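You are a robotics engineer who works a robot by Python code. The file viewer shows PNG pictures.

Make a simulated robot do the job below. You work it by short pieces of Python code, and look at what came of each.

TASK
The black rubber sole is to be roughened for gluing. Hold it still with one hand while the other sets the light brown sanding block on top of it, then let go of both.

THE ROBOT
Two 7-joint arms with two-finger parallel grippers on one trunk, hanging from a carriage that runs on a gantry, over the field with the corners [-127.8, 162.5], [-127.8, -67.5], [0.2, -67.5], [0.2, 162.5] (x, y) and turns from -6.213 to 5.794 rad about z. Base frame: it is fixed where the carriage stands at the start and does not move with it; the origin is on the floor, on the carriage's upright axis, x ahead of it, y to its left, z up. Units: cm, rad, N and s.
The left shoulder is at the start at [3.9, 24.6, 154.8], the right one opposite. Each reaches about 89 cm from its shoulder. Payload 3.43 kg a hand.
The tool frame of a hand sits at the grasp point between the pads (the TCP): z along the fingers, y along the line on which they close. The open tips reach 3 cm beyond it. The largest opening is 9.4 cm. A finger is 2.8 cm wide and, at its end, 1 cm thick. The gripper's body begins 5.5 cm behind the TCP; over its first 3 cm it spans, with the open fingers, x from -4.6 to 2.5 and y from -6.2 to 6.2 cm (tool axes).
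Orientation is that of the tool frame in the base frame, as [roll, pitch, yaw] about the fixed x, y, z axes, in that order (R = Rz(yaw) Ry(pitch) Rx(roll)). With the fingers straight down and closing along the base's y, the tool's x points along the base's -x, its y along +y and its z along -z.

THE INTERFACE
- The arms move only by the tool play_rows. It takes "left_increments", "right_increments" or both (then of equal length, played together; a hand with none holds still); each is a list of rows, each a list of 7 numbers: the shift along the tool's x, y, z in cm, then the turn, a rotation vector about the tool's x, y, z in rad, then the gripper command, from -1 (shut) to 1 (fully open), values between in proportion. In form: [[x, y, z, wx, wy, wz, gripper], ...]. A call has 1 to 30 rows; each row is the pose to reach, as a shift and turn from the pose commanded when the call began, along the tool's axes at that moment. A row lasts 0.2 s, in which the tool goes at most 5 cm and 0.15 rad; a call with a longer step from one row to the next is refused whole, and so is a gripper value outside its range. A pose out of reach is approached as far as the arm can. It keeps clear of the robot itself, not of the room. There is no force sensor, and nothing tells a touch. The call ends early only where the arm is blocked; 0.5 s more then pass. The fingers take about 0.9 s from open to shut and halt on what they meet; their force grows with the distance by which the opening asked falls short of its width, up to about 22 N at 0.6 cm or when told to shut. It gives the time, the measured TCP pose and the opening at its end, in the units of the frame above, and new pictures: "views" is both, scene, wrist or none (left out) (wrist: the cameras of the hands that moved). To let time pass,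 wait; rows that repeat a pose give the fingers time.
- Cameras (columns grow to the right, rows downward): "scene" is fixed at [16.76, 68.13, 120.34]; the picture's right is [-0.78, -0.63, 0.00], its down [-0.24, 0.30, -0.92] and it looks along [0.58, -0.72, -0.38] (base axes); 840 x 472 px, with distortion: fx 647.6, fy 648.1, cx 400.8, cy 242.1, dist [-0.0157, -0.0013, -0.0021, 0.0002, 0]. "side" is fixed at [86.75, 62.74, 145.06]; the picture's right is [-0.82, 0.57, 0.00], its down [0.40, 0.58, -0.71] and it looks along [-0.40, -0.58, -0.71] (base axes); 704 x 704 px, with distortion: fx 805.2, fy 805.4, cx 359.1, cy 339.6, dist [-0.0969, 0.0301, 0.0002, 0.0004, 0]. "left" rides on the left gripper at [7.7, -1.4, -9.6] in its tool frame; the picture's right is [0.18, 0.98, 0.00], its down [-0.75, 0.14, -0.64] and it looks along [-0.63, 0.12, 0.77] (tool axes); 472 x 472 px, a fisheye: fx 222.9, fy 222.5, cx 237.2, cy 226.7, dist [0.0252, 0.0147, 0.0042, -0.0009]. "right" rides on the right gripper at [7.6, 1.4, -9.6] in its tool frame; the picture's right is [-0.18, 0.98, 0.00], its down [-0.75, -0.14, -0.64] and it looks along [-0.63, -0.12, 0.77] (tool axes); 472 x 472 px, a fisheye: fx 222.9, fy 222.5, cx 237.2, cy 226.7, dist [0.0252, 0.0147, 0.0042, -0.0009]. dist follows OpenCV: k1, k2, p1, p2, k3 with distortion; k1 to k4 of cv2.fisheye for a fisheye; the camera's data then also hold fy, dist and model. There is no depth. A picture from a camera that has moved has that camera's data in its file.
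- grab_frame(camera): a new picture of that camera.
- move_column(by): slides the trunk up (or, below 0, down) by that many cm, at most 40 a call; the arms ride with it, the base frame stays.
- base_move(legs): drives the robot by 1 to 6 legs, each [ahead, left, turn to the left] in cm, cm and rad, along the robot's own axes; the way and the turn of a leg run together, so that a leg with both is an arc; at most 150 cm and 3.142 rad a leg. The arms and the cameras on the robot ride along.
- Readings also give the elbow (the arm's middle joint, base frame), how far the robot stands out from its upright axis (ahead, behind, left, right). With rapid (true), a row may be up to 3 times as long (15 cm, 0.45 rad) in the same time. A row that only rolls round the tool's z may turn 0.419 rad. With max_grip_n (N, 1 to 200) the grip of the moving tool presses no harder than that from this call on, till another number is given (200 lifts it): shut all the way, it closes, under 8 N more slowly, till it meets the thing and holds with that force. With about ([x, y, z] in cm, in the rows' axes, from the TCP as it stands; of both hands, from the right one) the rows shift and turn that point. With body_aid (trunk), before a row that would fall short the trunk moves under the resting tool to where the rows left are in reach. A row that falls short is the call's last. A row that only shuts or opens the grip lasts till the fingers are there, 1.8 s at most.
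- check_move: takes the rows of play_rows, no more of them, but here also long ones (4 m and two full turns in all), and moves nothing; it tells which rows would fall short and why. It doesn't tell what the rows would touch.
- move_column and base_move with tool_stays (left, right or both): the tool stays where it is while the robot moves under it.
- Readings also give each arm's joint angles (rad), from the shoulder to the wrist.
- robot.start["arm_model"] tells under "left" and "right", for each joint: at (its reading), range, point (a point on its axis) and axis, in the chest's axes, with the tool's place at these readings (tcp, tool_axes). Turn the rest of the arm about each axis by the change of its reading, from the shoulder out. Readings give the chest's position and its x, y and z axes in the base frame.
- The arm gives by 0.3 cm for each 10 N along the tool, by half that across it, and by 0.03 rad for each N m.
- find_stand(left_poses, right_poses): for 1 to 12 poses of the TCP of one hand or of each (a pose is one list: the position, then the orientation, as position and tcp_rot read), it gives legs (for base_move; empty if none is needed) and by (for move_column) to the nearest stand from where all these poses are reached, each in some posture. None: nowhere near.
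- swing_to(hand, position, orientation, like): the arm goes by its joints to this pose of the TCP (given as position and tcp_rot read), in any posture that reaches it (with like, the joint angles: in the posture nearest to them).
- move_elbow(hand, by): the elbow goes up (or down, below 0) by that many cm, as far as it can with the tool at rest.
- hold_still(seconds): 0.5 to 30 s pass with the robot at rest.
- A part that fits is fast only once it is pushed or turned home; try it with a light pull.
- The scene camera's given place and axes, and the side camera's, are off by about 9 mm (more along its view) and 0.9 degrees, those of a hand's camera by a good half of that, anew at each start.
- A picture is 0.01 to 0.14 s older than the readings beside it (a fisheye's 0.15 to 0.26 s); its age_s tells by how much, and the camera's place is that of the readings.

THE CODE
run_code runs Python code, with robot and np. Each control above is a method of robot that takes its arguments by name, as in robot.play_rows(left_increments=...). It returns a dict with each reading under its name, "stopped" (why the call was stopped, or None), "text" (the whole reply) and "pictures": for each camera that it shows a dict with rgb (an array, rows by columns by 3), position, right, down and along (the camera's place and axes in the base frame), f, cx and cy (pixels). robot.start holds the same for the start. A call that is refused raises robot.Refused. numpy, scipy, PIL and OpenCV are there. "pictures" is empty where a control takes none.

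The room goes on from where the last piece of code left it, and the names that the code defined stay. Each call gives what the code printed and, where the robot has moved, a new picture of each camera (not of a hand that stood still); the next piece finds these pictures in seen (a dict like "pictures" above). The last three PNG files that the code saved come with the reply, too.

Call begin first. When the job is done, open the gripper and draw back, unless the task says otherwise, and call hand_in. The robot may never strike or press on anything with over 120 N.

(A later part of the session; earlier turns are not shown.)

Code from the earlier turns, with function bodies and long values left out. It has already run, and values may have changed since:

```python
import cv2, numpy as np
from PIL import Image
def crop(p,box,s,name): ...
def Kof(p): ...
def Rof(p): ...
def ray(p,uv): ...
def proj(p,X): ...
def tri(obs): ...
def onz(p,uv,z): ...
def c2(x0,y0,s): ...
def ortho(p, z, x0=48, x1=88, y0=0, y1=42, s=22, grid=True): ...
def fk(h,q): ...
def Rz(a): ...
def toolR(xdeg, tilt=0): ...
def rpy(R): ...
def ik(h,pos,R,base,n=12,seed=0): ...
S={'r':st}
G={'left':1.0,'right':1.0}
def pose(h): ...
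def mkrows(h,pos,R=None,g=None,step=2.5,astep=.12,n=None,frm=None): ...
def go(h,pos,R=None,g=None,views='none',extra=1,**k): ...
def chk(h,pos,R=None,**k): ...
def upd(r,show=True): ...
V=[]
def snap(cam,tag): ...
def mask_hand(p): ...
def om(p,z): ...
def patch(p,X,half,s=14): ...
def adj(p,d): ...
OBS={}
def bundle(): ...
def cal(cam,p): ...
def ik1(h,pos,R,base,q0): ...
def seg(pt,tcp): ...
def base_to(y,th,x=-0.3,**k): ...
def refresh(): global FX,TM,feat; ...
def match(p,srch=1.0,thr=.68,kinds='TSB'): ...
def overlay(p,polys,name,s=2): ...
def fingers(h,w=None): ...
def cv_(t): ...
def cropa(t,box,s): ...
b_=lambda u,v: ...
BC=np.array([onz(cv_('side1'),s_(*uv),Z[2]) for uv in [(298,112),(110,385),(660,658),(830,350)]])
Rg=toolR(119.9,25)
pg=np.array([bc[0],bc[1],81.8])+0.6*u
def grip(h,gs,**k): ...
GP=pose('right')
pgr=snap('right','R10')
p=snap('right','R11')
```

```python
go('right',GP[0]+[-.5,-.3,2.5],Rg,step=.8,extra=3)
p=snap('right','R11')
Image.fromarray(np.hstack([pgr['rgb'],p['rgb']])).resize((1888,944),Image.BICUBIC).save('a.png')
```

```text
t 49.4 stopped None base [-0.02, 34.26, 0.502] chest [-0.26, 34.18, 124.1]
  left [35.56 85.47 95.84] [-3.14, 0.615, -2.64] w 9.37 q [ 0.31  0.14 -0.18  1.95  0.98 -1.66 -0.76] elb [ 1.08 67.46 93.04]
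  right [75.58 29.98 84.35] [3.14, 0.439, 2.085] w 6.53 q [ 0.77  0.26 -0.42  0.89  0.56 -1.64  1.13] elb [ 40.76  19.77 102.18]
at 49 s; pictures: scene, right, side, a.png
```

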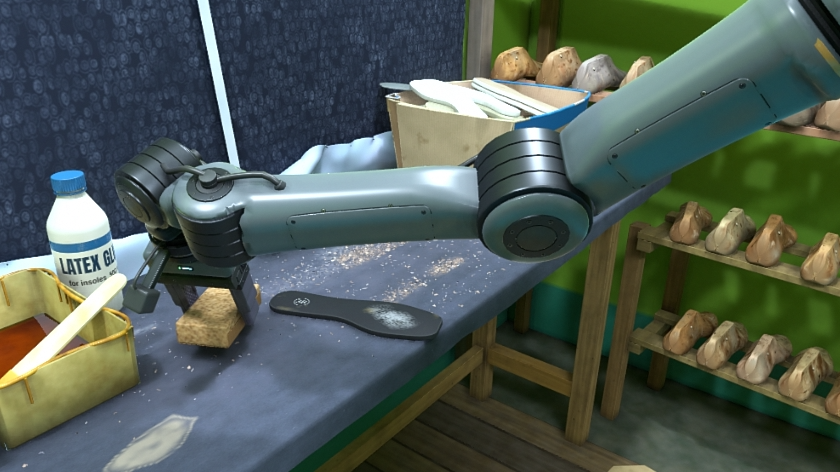

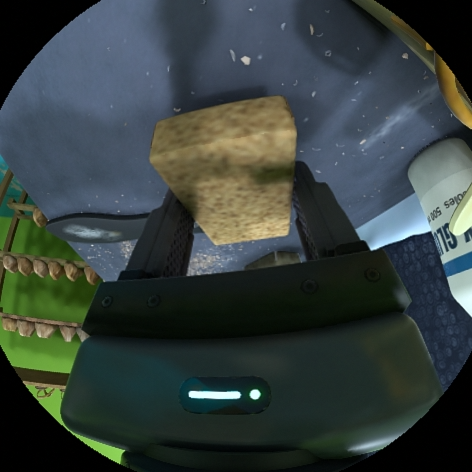

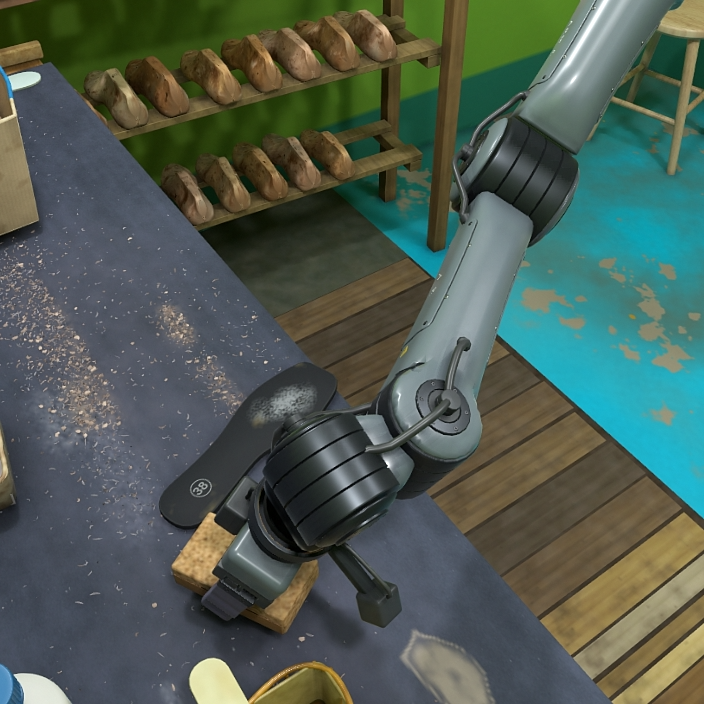

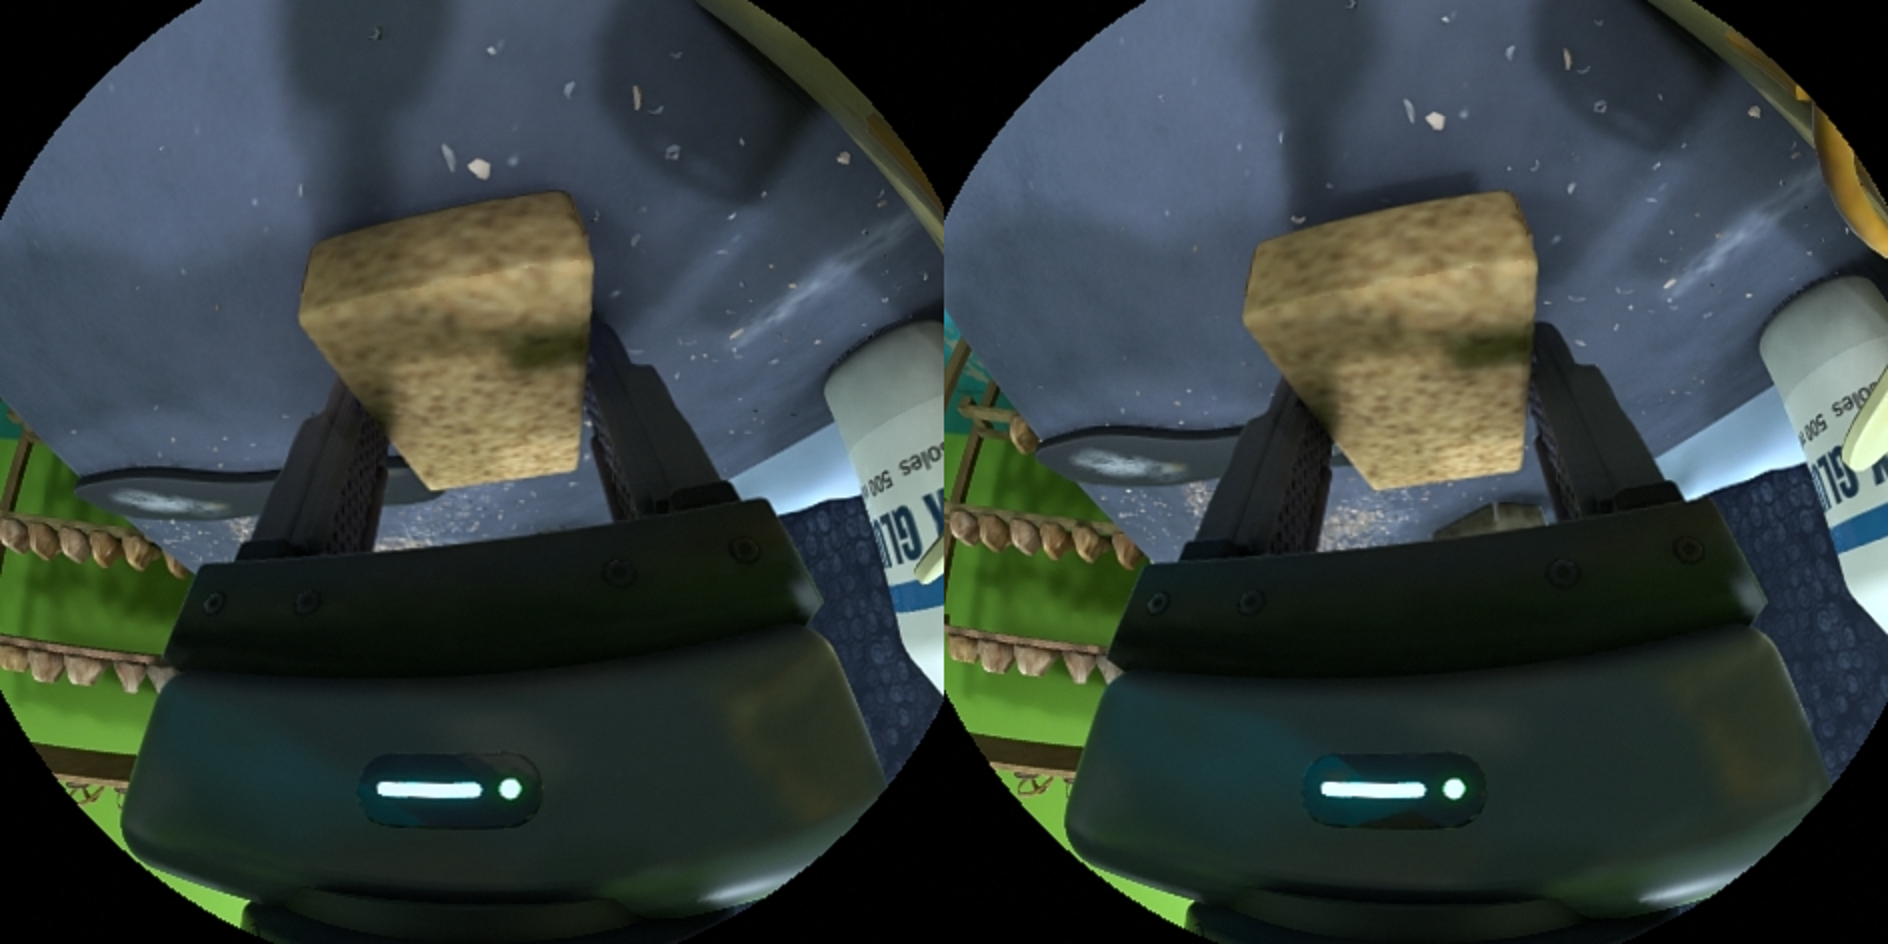

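```python
go('right',[70,28,88],toolR(125,25),step=1.5)
go('right',[59,22,91],toolR(180,25),step=2,astep=.1)
base_to(20,0.1,tool_stays='right')
```

```text
t 51.0 stopped None base [-0.02, 34.26, 0.502] chest [-0.26, 34.19, 124.1]
  left [35.57 85.49 95.85] [-3.14, 0.615, -2.64] w 9.37 q [ 0.31  0.14 -0.18  1.95  0.98 -1.66 -0.76] elb [ 1.08 67.46 93.04]
  right [69.98 28.   87.87] [3.137, 0.434, 2.18] w 6.53 q [ 0.59  0.43 -0.49  1.36  0.63 -1.87  1.07] elb [38.7  12.69 99.44]
t 53.6 stopped None base [-0.02, 34.26, 0.502] chest [-0.24, 34.16, 124.1]
  left [35.5  85.6  95.93] [-3.138, 0.615, -2.64] w 9.37 q [ 0.31  0.13 -0.18  1.95  0.98 -1.66 -0.76] elb [ 1.08 67.46 93.04]
  right [59.05 21.89 91.12] [-3.136, 0.439, -3.139] w 6.53 q [ 0.01  0.29  0.05  2.1   0.47 -1.76  0.05] elb [23.16  7.49 91.69]
t 60.5 stopped None base [-0.3, 19.83, 0.102] chest [-0.65, 19.8, 124.08]
  left [52.45 53.33 95.87] [-3.139, 0.615, -3.038] w 9.37 q [ 0.31  0.14 -0.18  1.95  0.98 -1.66 -0.76] elb [13.75 50.16 93.06]
  right [59.05 22.07 91.04] [-3.14, 0.435, -3.14] w 6.53 q [ 0.55 -0.01 -0.64  1.53  0.29 -1.66  0.43] elb [25.22  0.01 96.28]
at 60 s; pictures: scene, right, left, side
```

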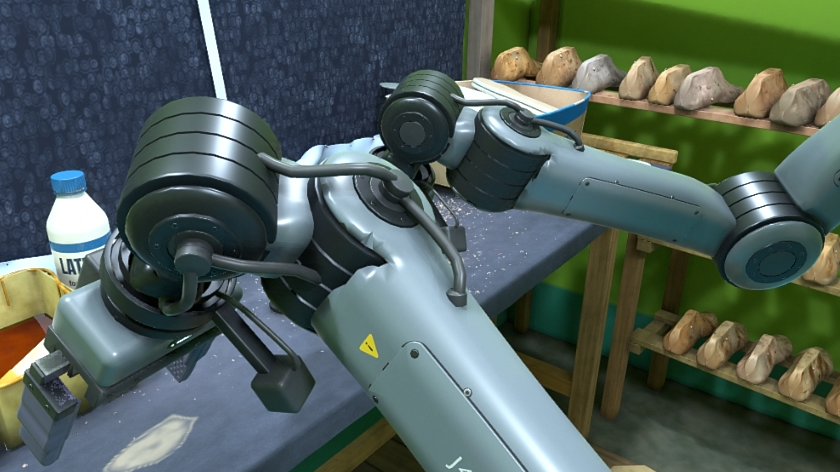

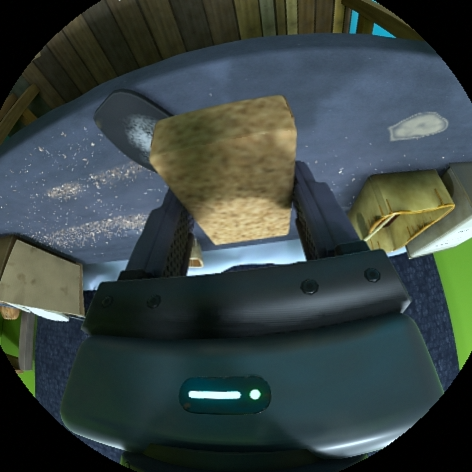

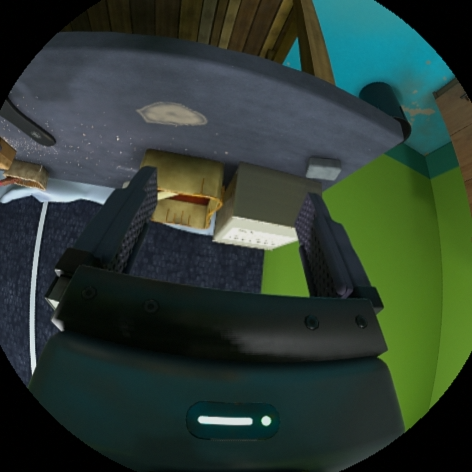

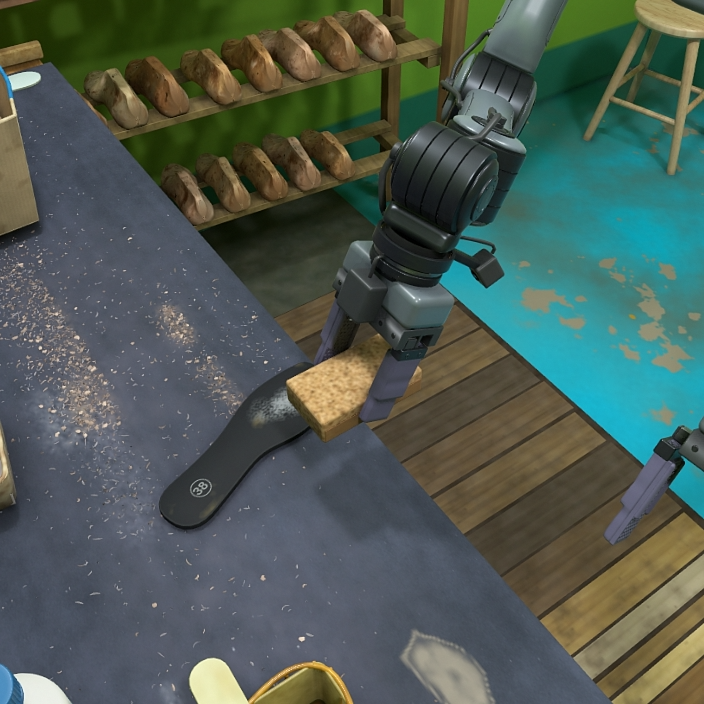

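```python
base_to(17,-0.35,x=0.0)
go('right',[58,-2,92],toolR(180,25),step=2,astep=.1)
upd(robot.move_column(by=-4))
ph=np.array([75.0,17.45,81.0])
chk('left',ph+[0,0,5],toolR(201,0))
print(robot.find_stand(left_poses=[list(ph)+rpy(toolR(21)),list(ph+[0,0,6])+rpy(toolR(21))],right_poses=[[62.2,13,82.6]+rpy(toolR(193,25)),[62.2,13,87]+rpy(toolR(193,25))])['text'])
```

```text
t 62.7 stopped None base [-0.09, 17.11, -0.349] chest [-0.29, 17.05, 124.08]
  left [62.11 24.22 96.06] [-3.14, 0.615, 2.795] w 9.37 q [ 0.31  0.14 -0.18  1.95  0.98 -1.66 -0.76] elb [25.97 38.05 93.03]
  right [54.41 -6.84 91.09] [-3.141, 0.433, 2.695] w 6.53 q [ 0.55 -0.01 -0.64  1.53  0.29 -1.66  0.43] elb [ 14.54 -12.11  96.41]
t 64.1 stopped None base [-0.09, 17.1, -0.349] chest [-0.29, 17.02, 124.08]
  left [62.13 24.17 95.91] [-3.14, 0.615, 2.795] w 9.37 q [ 0.31  0.14 -0.18  1.95  0.98 -1.66 -0.76] elb [25.97 38.05 93.03]
  right [58.07 -2.04 91.99] [-3.137, 0.438, -3.137] w 6.53 q [ 0.54 -0.2  -0.43  1.42  0.05 -1.56  0.08] elb [15.95 -6.75 97.18]
t 65.2 stopped None base [-0.08, 17.1, -0.349] chest [-0.33, 16.88, 120.3]
  left [62.03 24.17 91.96] [-3.14, 0.615, 2.795] w 9.37 q [ 0.31  0.14 -0.18  1.94  0.99 -1.66 -0.77] elb [25.61 38.37 88.91]
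  right [58.01 -1.92 87.95] [-3.137, 0.438, -3.139] w 6.52 q [ 0.54 -0.2  -0.44  1.42  0.05 -1.56  0.08] elb [16.12 -6.45 93.32]
every row is in reach
legs: [[1.21, -2.92, 0.0]]
by: -20.0
at 65 s; pictures: scene, right, left, side
```

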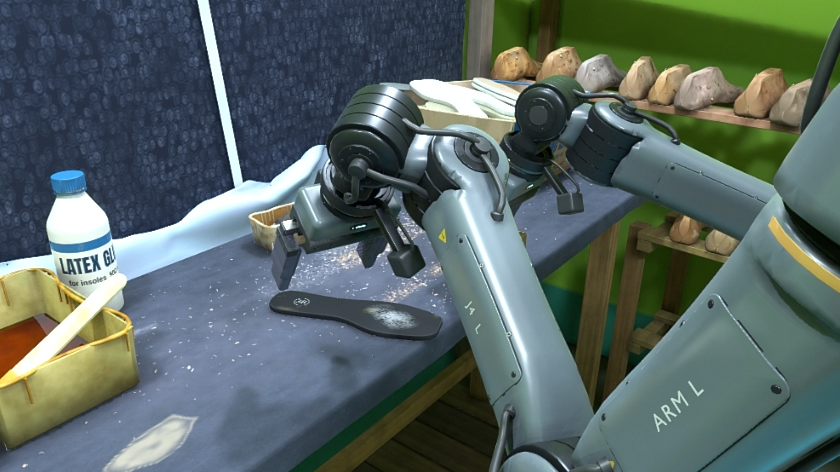

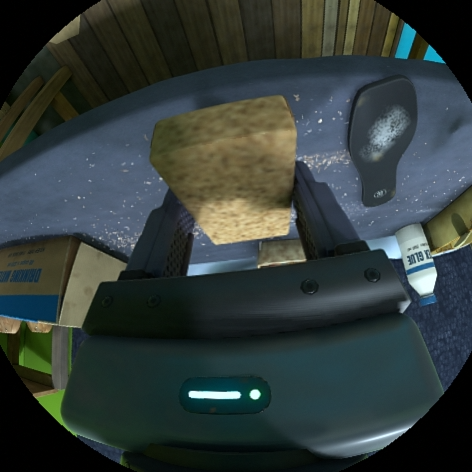

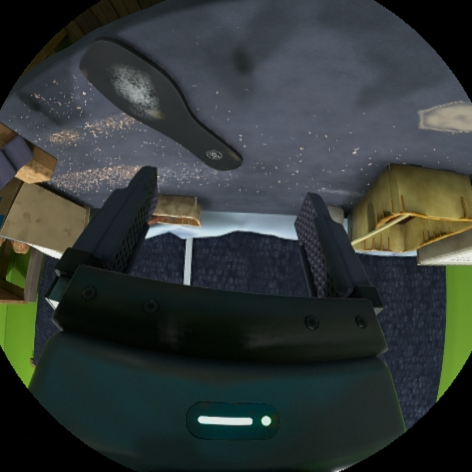

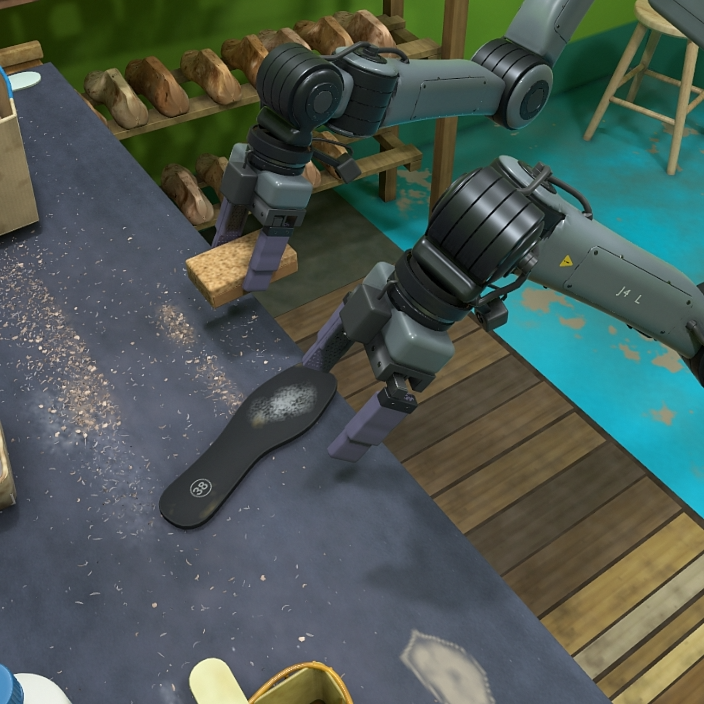

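```python
go('left',[73,19,88],toolR(175,3),step=2,astep=.1,extra=2); snap('left','L5')
go('left',[74,18.5,87.5],toolR(100,0),step=2,astep=.13,extra=2); snap('left','L6')
go('left',ph+[0,0,6],toolR(21,0),step=2,astep=.13,extra=2); snap('left','L7')
chk('right',[62.2,13,87],toolR(193,25))
print(robot.check_move(right_increments=[mkrows('right',p_,toolR(193,25),n=1)[0] for p_ in ([61,12,87],[62.2,13,86],[62.2,13,84],[62.2,13,82.4])])['text'])
```

```text
t 68.2 stopped None base [-0.09, 17.11, -0.349] chest [-0.37, 16.9, 120.28]
  left [72.85 19.02 87.99] [-3.141, 0.05, 3.057] w 9.37 q [ 0.85  0.03 -0.03  0.99  0.14 -1.79  0.12] elb [ 38.13  30.67 100.1 ]
  right [58.   -1.94 87.97] [-3.137, 0.437, -3.141] w 6.52 q [ 0.54 -0.2  -0.44  1.42  0.05 -1.55  0.08] elb [16.12 -6.64 93.76]
t 71.0 stopped None base [-0.09, 17.1, -0.349] chest [-0.35, 16.95, 120.06]
  left [74.08 18.46 87.44] [3.137, 0.0, 1.744] w 9.37 q [ 1.01  0.06  0.14  0.7  -0.62 -1.73 -0.56] elb [ 41.15  30.74 104.66]
  right [58.04 -1.97 87.99] [-3.138, 0.437, -3.139] w 6.52 q [ 0.54 -0.2  -0.44  1.42  0.05 -1.56  0.08] elb [16.14 -6.52 93.21]
t 73.7 stopped None base [-0.09, 17.1, -0.349] chest [-0.35, 16.95, 120.06]
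  left [74.99 17.58 87.1 ] [3.14, -0.002, 0.364] w 9.37 q [ 1.23  0.11 -0.04  0.27 -0.83 -1.47 -1.7 ] elb [ 44.21  31.01 111.78]
  right [58.04 -1.97 87.99] [-3.138, 0.437, -3.139] w 6.52 q [ 0.54 -0.2  -0.44  1.42  0.05 -1.56  0.08] elb [16.14 -6.52 93.21]
every row is in reach
every row is in reach
at 74 s; pictures: scene, left, side
```

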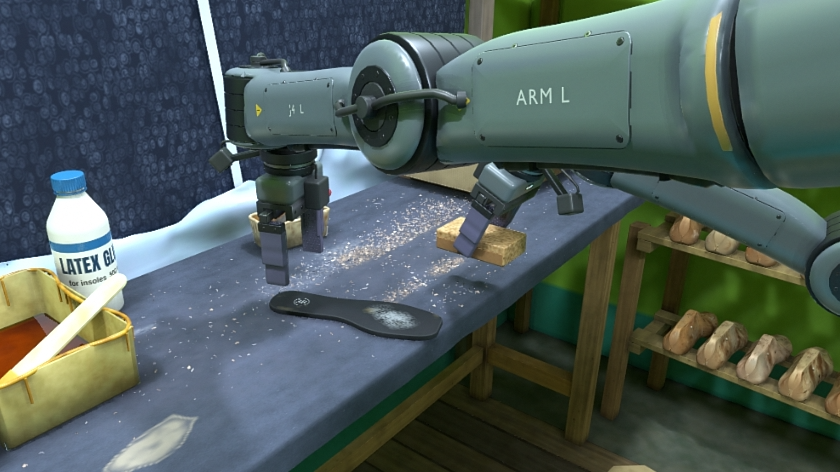

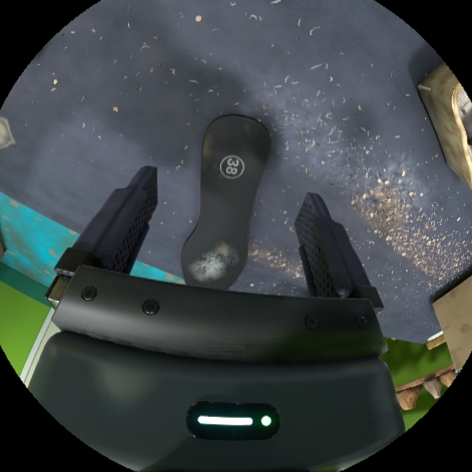

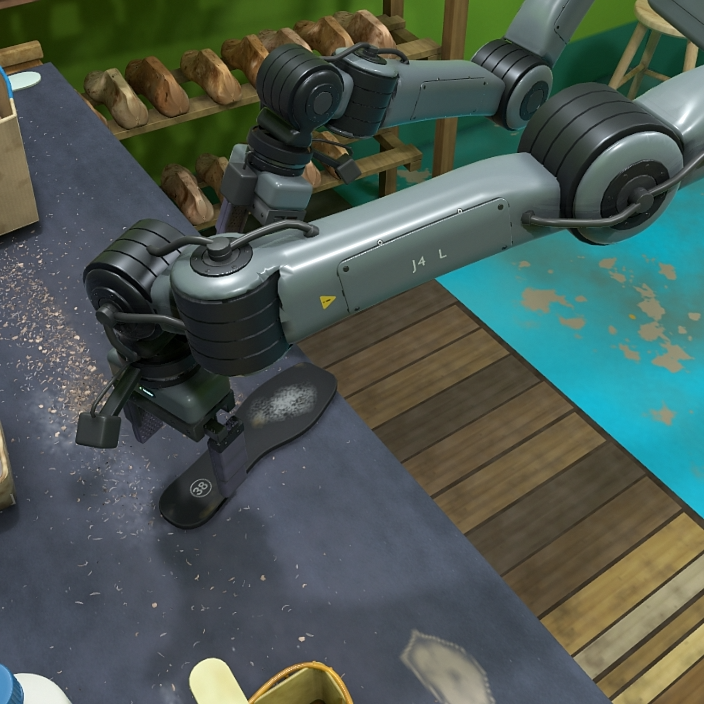

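```python
upd(robot.move_column(by=-6,tool_stays='both'))
snap('left','L8')
VD={v['tag']:v for v in V}
for t in ['L5','L6','L7','L8','R7','R8','R9']: OBS[t]=match(cv_(t),kinds='TS')
OBS={t:o for t,o in OBS.items() if len(o)>=4}
Z=bundle(); refresh()
Image.fromarray(np.hstack([ortho(cv_(t),Z[1],x0=66,x1=82,y0=10,y1=25,s=44) for t in ('side1','L8')])).save('a.png')
```

```text
t 75.3 stopped None base [-0.09, 17.1, -0.349] chest [-0.26, 16.94, 114.17]
  left [75.03 17.58 87.14] [3.141, -0.001, 0.369] w 9.37 q [ 1.31  0.12  0.05  0.27 -0.99 -1.6  -1.56] elb [ 44.57  31.19 109.05]
  right [57.98 -1.96 87.95] [-3.138, 0.437, -3.139] w 6.52 q [ 0.61 -0.22 -0.43  1.48  0.08 -1.69  0.06] elb [17.79 -6.68 89.02]
L1 57 [47, 3, 7] median px 0.16752423952684048 [-0.02  0.05 -0.05 -0.   -0.   -0.  ]
L2 62 [53, 1, 8] median px 0.16452344631184734 [ 0.05 -0.07 -0.03  0.    0.   -0.  ]
L3 29 [19, 2, 8] median px 0.17351483706687965 [ 0.06  0.03 -0.02 -0.    0.    0.  ]
L4 48 [47, 1, 0] median px 0.1691736555239166 [-0.07 -0.02  0.09 -0.   -0.   -0.  ]
R1 68 [60, 4, 4] median px 0.20568349899370958 [ 0.02 -0.04 -0.01  0.   -0.    0.  ]
scene0 95 [86, 4, 5] median px 0.15597494312488747 None
R2 51 [40, 3, 8] median px 0.2390085868764371 [ 0.13 -0.05 -0.12  0.    0.    0.  ]
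R3 24 [14, 2, 8] median px 0.2548277940125051 [-0.12 -0.05  0.08 -0.    0.    0.  ]
R4 14 [8, 0, 6] median px 0.25773714899752 [-0.04  0.04  0.05 -0.    0.    0.  ]
L5 29 [27, 2, 0] median px 0.24218819852979623 [-0.03  0.07  0.06 -0.   -0.    0.  ]
L6 20 [18, 2, 0] median px 0.3007400883341448 [-0.01  0.   -0.07  0.   -0.    0.  ]
L7 30 [29, 1, 0] median px 0.2497476193990656 [-0.   -0.04  0.02  0.    0.   -0.  ]
L8 30 [29, 1, 0] median px 0.20824597678990342 [ 0.04 -0.01  0.01  0.    0.    0.  ]
R7 14 [14, 0, 0] median px 0.1745435020457006 [ 0.    0.   -0.03 -0.    0.   -0.  ]
R8 7 [7, 0, 0] median px 0.14889947167614226 [-0.01  0.01  0.02 -0.   -0.   -0.  ]
R9 4 [4, 0, 0] median px 0.5600492801600157 [ 0.01  0.07  0.02 -0.   -0.   -0.  ]
side [-0.16 -0.13  0.44] [-0.74 -0.11 -0.13]
scene [ 0.02 -0.56 -1.92] [-1.12  0.25  0.02]
left [ 0.52 -0.11  0.4 ] [-0.28 -0.32 -0.3 ]
right [-0.27  0.19  0.18] [-0.62  0.15  0.06]
z [77.97 78.79 80.88] [0.11 0.11 0.11]
at 75 s; pictures: scene, side, a.png
```

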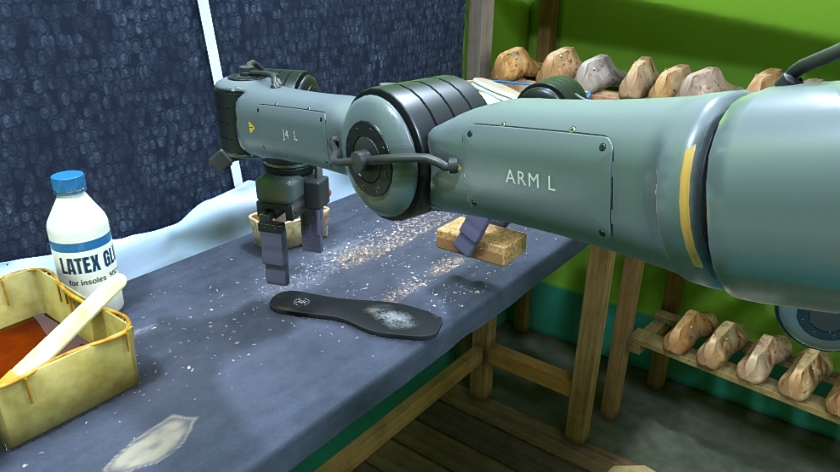

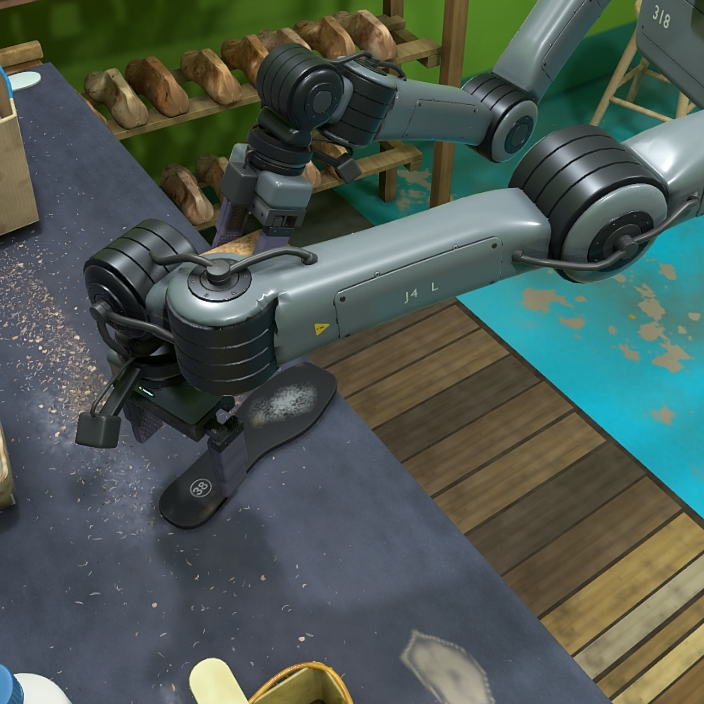

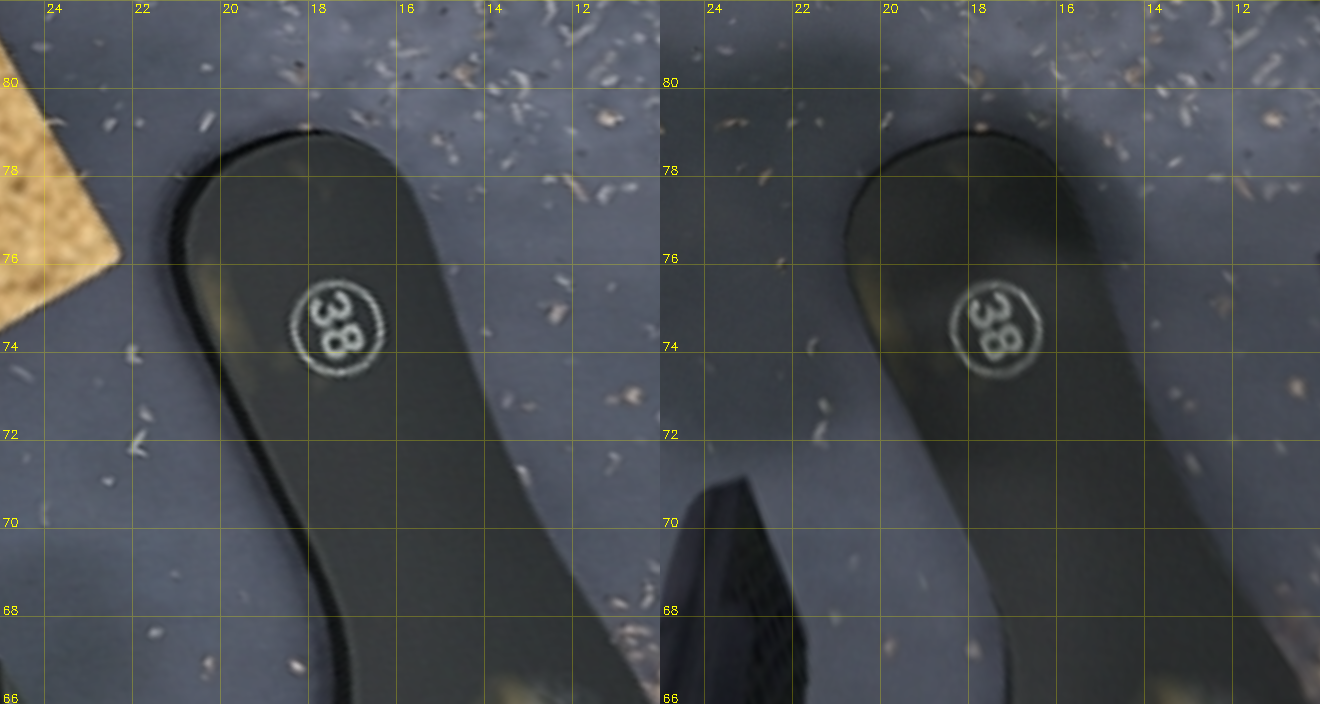

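```python
Rh=toolR(20,0); ph=np.array([75.0,17.52,81.0])
chk('left',ph,Rh,step=1)
go('left',ph+[0,0,3.5],Rh,g=0.7,step=1,extra=2)
go('left',ph+[0,0,1.6],Rh,step=.6,extra=3)
p=snap('left','L9')
heel=np.array([[72,19.1],[74,19.97],[76,20.72],[77.5,20.5],[78.9,18.2],[78,15.9],[76,15.0],[74,14.35],[72,13.6]]); heel=np.c_[heel,np.full(len(heel),Z[1])]
overlay(cal('left',p),[(heel,(255,0,0))]+fingers('left'),'a.png')
```

```text
every row is in reach
t 76.4 stopped None base [-0.09, 17.1, -0.349] chest [-0.25, 16.93, 114.17]
  left [74.96 17.37 84.43] [-3.14, -0.002, 0.348] w 8.0 q [ 1.27  0.12  0.01  0.28 -0.93 -1.54 -1.63] elb [ 44.51  31.05 107.43]
  right [58.01 -1.99 87.91] [-3.138, 0.437, -3.139] w 6.52 q [ 0.61 -0.22 -0.43  1.48  0.08 -1.69  0.06] elb [17.79 -6.68 89.02]
t 77.9 stopped None base [-0.09, 17.1, -0.349] chest [-0.24, 16.94, 114.17]
  left [74.98 17.52 82.6 ] [3.139, 0.009, 0.348] w 8.0 q [ 1.25  0.12 -0.01  0.27 -0.86 -1.5  -1.69] elb [ 44.23  31.13 106.56]
  right [58.02 -1.98 87.91] [-3.138, 0.437, -3.139] w 6.52 q [ 0.61 -0.22 -0.43  1.48  0.08 -1.69  0.06] elb [17.79 -6.68 89.02]
at 78 s; pictures: scene, left, side, a.png
```

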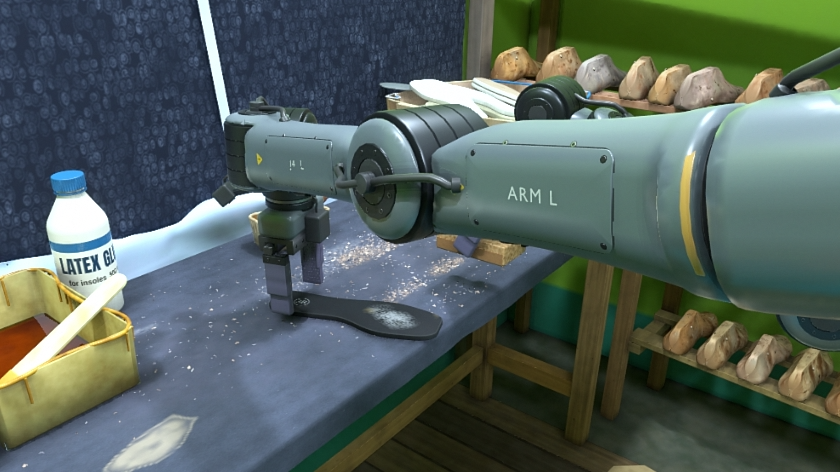

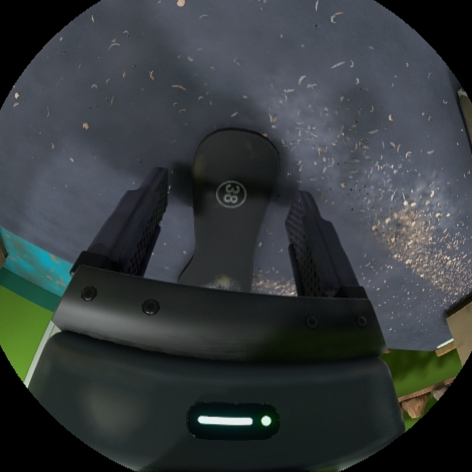

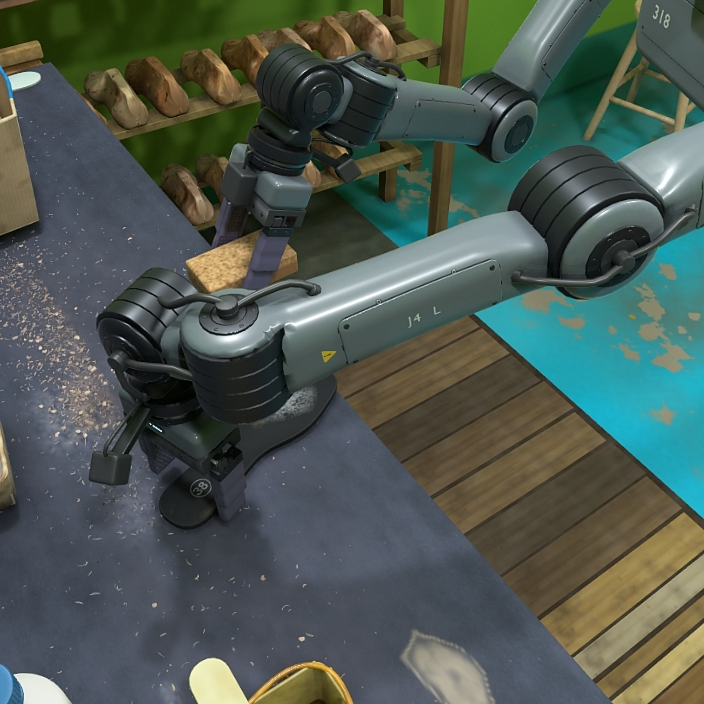

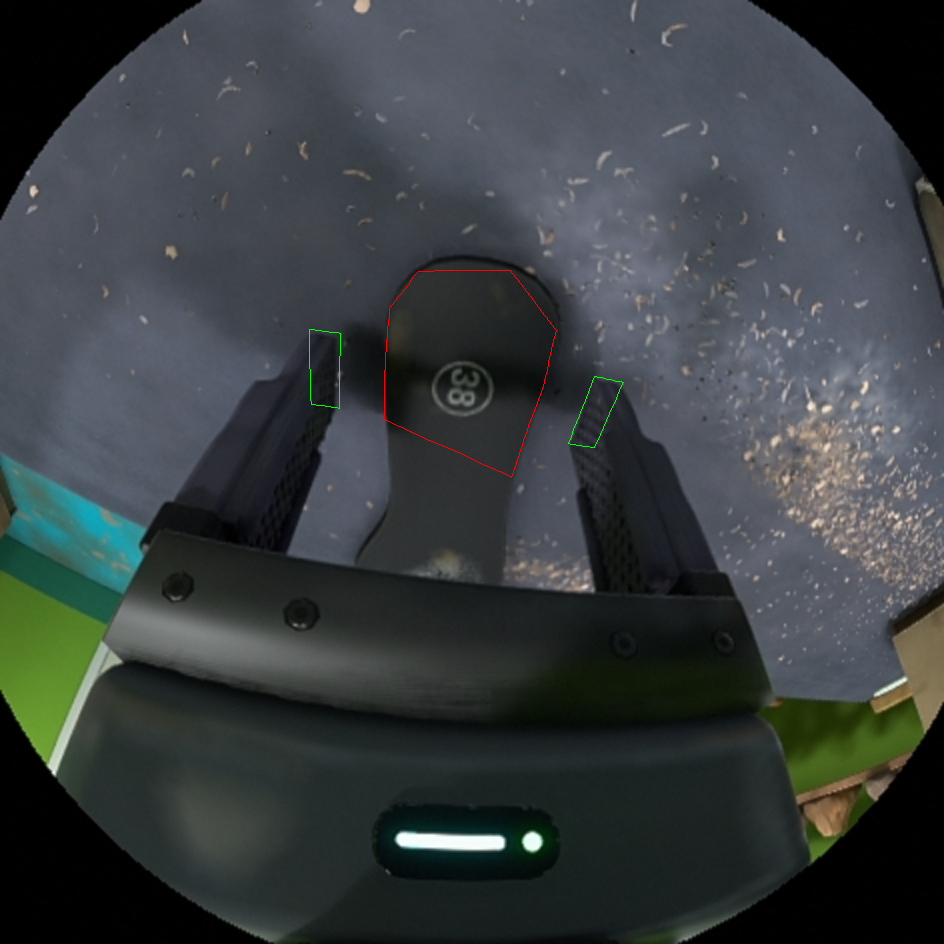

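```python
def nudge(h,d,w=(0,0,0),n=1,extra=1,show=False):
    R=pose(h)[1]; dd=R.T@np.array(d,float); ww=R.T@np.array(w,float)
    rows=[[*map(float,dd*k/n),*map(float,ww*k/n),float(G[h])] for k in range(1,n+1)]; rows+=[rows[-1]]*extra
    r=upd(robot.play_rows(**{h+'_increments':rows},views='none'),show)
    if r['stopped']: print('STOP',r['stopped'])
    return r
zc=82.6
nudge('left',[0,0,-1.0],n=3,extra=2); zc-=1.0; print(zc,pose('left')[0],S['r']['left_tcp_rot'])
for i in range(6):
    nudge('left',[0,0,-.2],extra=2); zc-=.2; z=pose('left')[0][2]
    print(round(zc,2),pose('left')[0],S['r']['left_tcp_rot'],S['r']['chest position'])
    if z-zc>0.22: break
```

```text
81.6 [75.02 17.5  81.55] [3.139, 0.008, 0.348]
81.4 [74.95 17.64 81.39] [3.139, 0.008, 0.347] [-0.25, 16.93, 114.17]
81.2 [74.85 17.56 81.23] [3.139, 0.008, 0.348] [-0.25, 16.93, 114.17]
81.0 [74.97 17.55 80.9 ] [3.139, 0.008, 0.348] [-0.24, 16.94, 114.17]
80.8 [74.98 17.54 80.9 ] [3.141, 0.008, 0.348] [-0.25, 16.94, 114.18]
80.6 [74.98 17.54 80.9 ] [3.141, 0.008, 0.348] [-0.26, 16.96, 114.18]
at 83 s; pictures: scene, left, side
```

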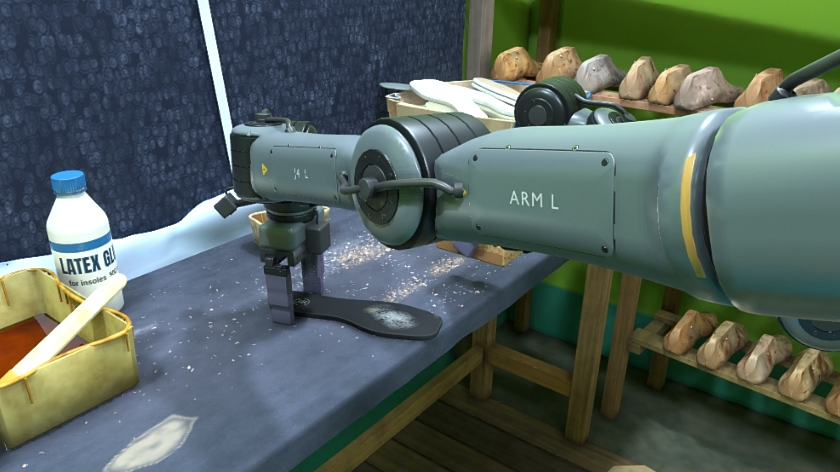

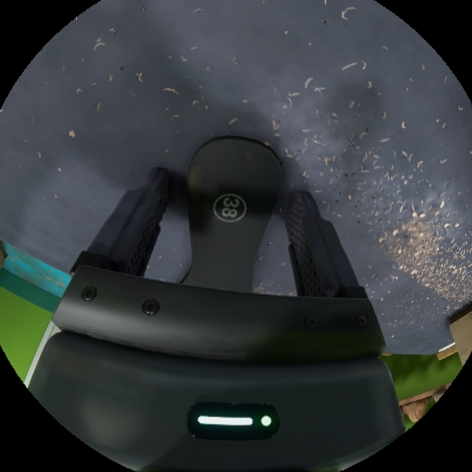

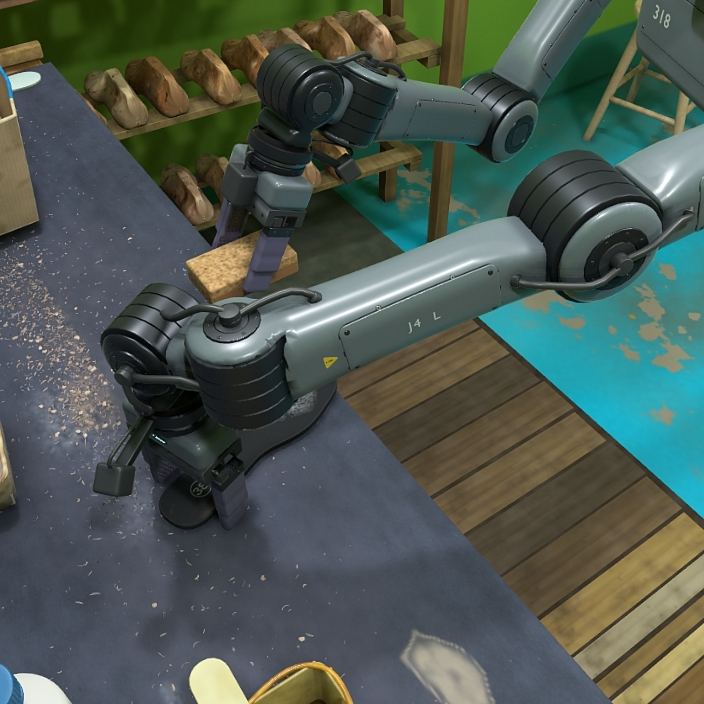

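```python
nudge('left',[0,0,.52],n=2,extra=2); print(pose('left')[0],S['r']['left_tcp_rot'])
Rp=toolR(193,25)
print(robot.check_move(right_increments=[mkrows('right',p_,Rp,n=1)[0] for p_ in ([60,6,87],[61.5,12,86],[62.2,13,85],[62.2,13,84],[62.2,13,82.3])])['text'])
grip('left',[.6,.5,.4,.3,.22,.14,.06,-1,-1,-1],max_grip_n=14)
p=snap('left','L10')
overlay(cal('left',p),[(heel,(255,0,0))],'a.png')
```

```text
[75.01 17.57 81.  ] [3.139, 0.008, 0.348]
every row is in reach
t 86.4 stopped None base [-0.09, 17.1, -0.349] chest [-0.25, 16.93, 114.17]
  left [75.   17.56 81.01] [3.139, 0.008, 0.348] w 5.56 q [ 1.24  0.11 -0.03  0.26 -0.81 -1.47 -1.74] elb [ 43.99  31.13 106.01]
  right [58.1  -2.09 87.96] [-3.138, 0.437, -3.139] w 6.52 q [ 0.61 -0.22 -0.43  1.48  0.08 -1.69  0.06] elb [17.79 -6.68 89.02]
at 86 s; pictures: scene, left, side, a.png
```

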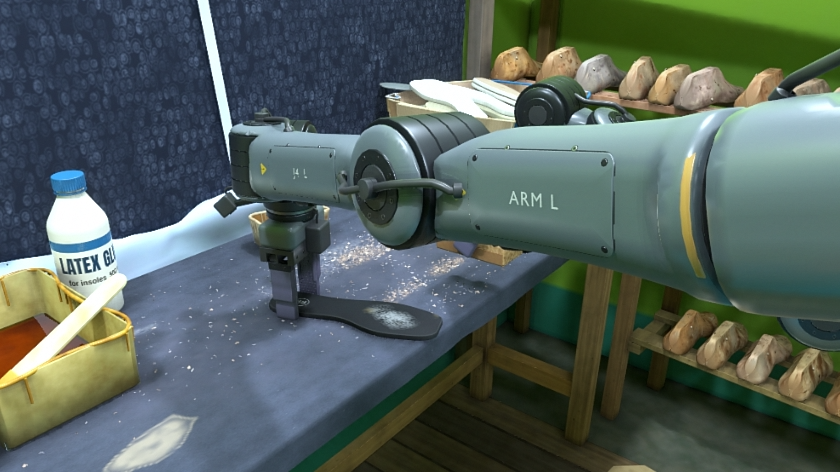

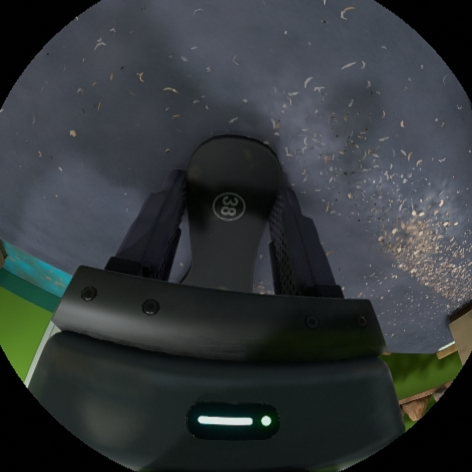

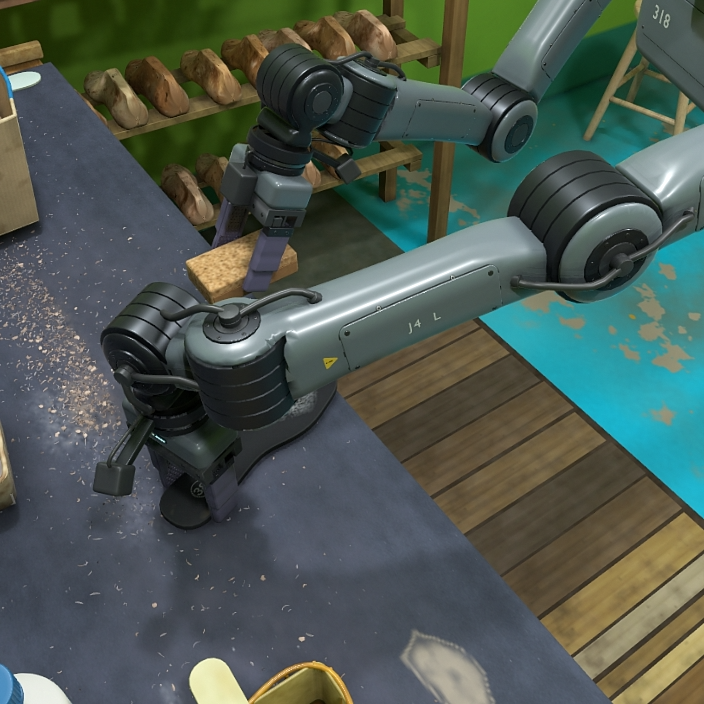

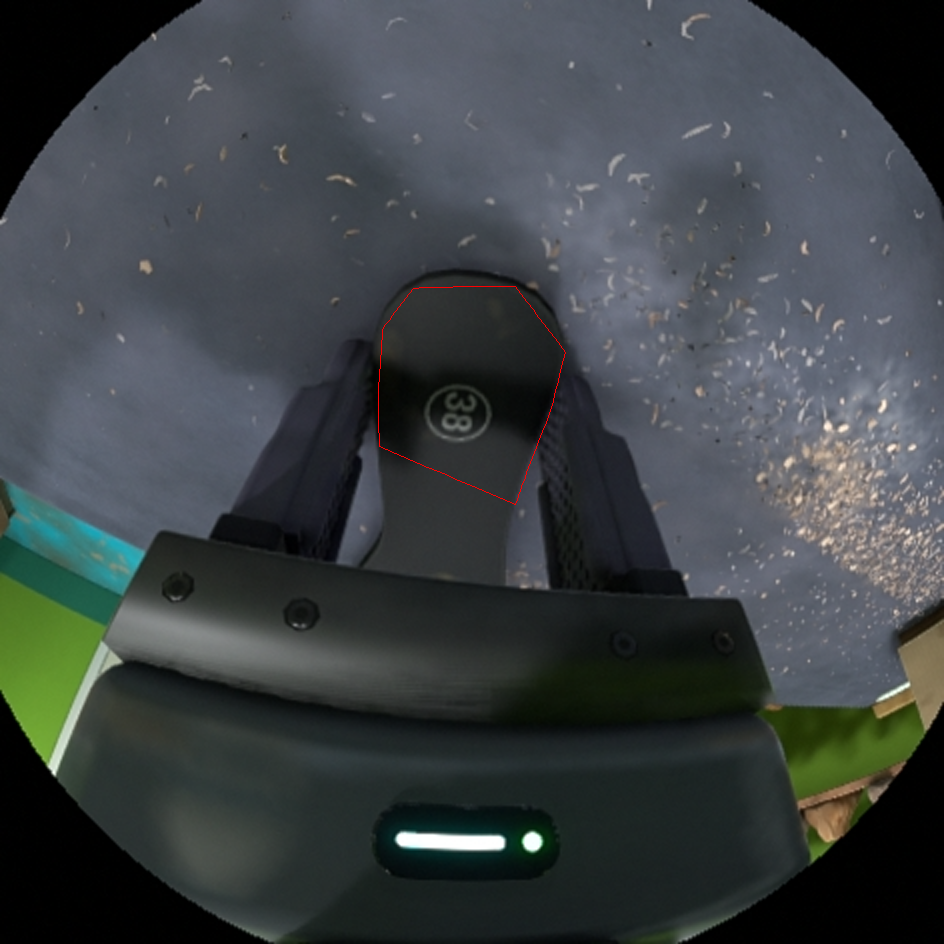

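```python
nudge('left',[0,0,-.12],extra=2); print(pose('left')[0],S['r']['left_width'])
pp=np.array([61.9,12.8,82.57])
go('right',[59.5,6,87],toolR(188,25),step=1.5,astep=.08)
go('right',pp+[0,0,2.5],Rp,step=1.0,astep=.06,extra=3)
p=snap('right','R12')
fore=np.array([[56.1,12.5],[57,14.2],[58,14.9],[60,16],[62,16.8],[64,17.05],[66,17],[68,17.25],[70,18.1],[70,12.6],[68,11.4],[66,10.2],[64,9.4],[62,8.9],[60,8.7],[58,8.7],[57,9.7]]); fore=np.c_[fore,np.full(len(fore),78.72)]
def blocknow(dz=0):
    p_,R_=pose('right'); return (BC-GP[0])@GP[1]@R_.T+p_+[0,0,dz]
print(blocknow(),blocknow().mean(0))
foot=blocknow(); foot[:,2]=78.72
overlay(cal('right',p),[(fore,(255,0,0)),(blocknow(),(0,255,0)),(foot,(0,255,255))],'a.png')
```

```text
[75.01 17.56 81.01] 5.56
t 90.0 stopped None base [-0.09, 17.1, -0.349] chest [-0.24, 16.93, 114.13]
  left [75.03 17.55 81.01] [3.139, 0.008, 0.348] w 5.56 q [ 1.24  0.11 -0.03  0.26 -0.81 -1.47 -1.74] elb [ 44.02  30.88 106.2 ]
  right [59.51  6.06 86.94] [3.141, 0.436, -2.999] w 6.52 q [ 0.73 -0.34 -0.31  1.23 -0.91 -1.59  0.86] elb [21.22 -3.91 92.59]
t 92.3 stopped None base [-0.09, 17.1, -0.349] chest [-0.24, 16.93, 114.13]
  left [75.03 17.55 81.01] [3.139, 0.008, 0.348] w 5.56 q [ 1.24  0.11 -0.03  0.26 -0.81 -1.47 -1.74] elb [ 44.02  30.88 106.2 ]
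  right [61.75 12.73 85.1 ] [-3.14, 0.436, -2.922] w 6.52 q [ 0.84 -0.37 -0.49  0.99 -0.77 -1.4   0.84] elb [23.33 -3.14 95.67]
[[68.27 11.09 84.11]
 [66.99 16.96 84.1 ]
 [56.31 14.68 84.11]
 [57.69  8.7  84.13]] [62.31 12.86 84.11]
at 92 s; pictures: scene, right, side, a.png
```

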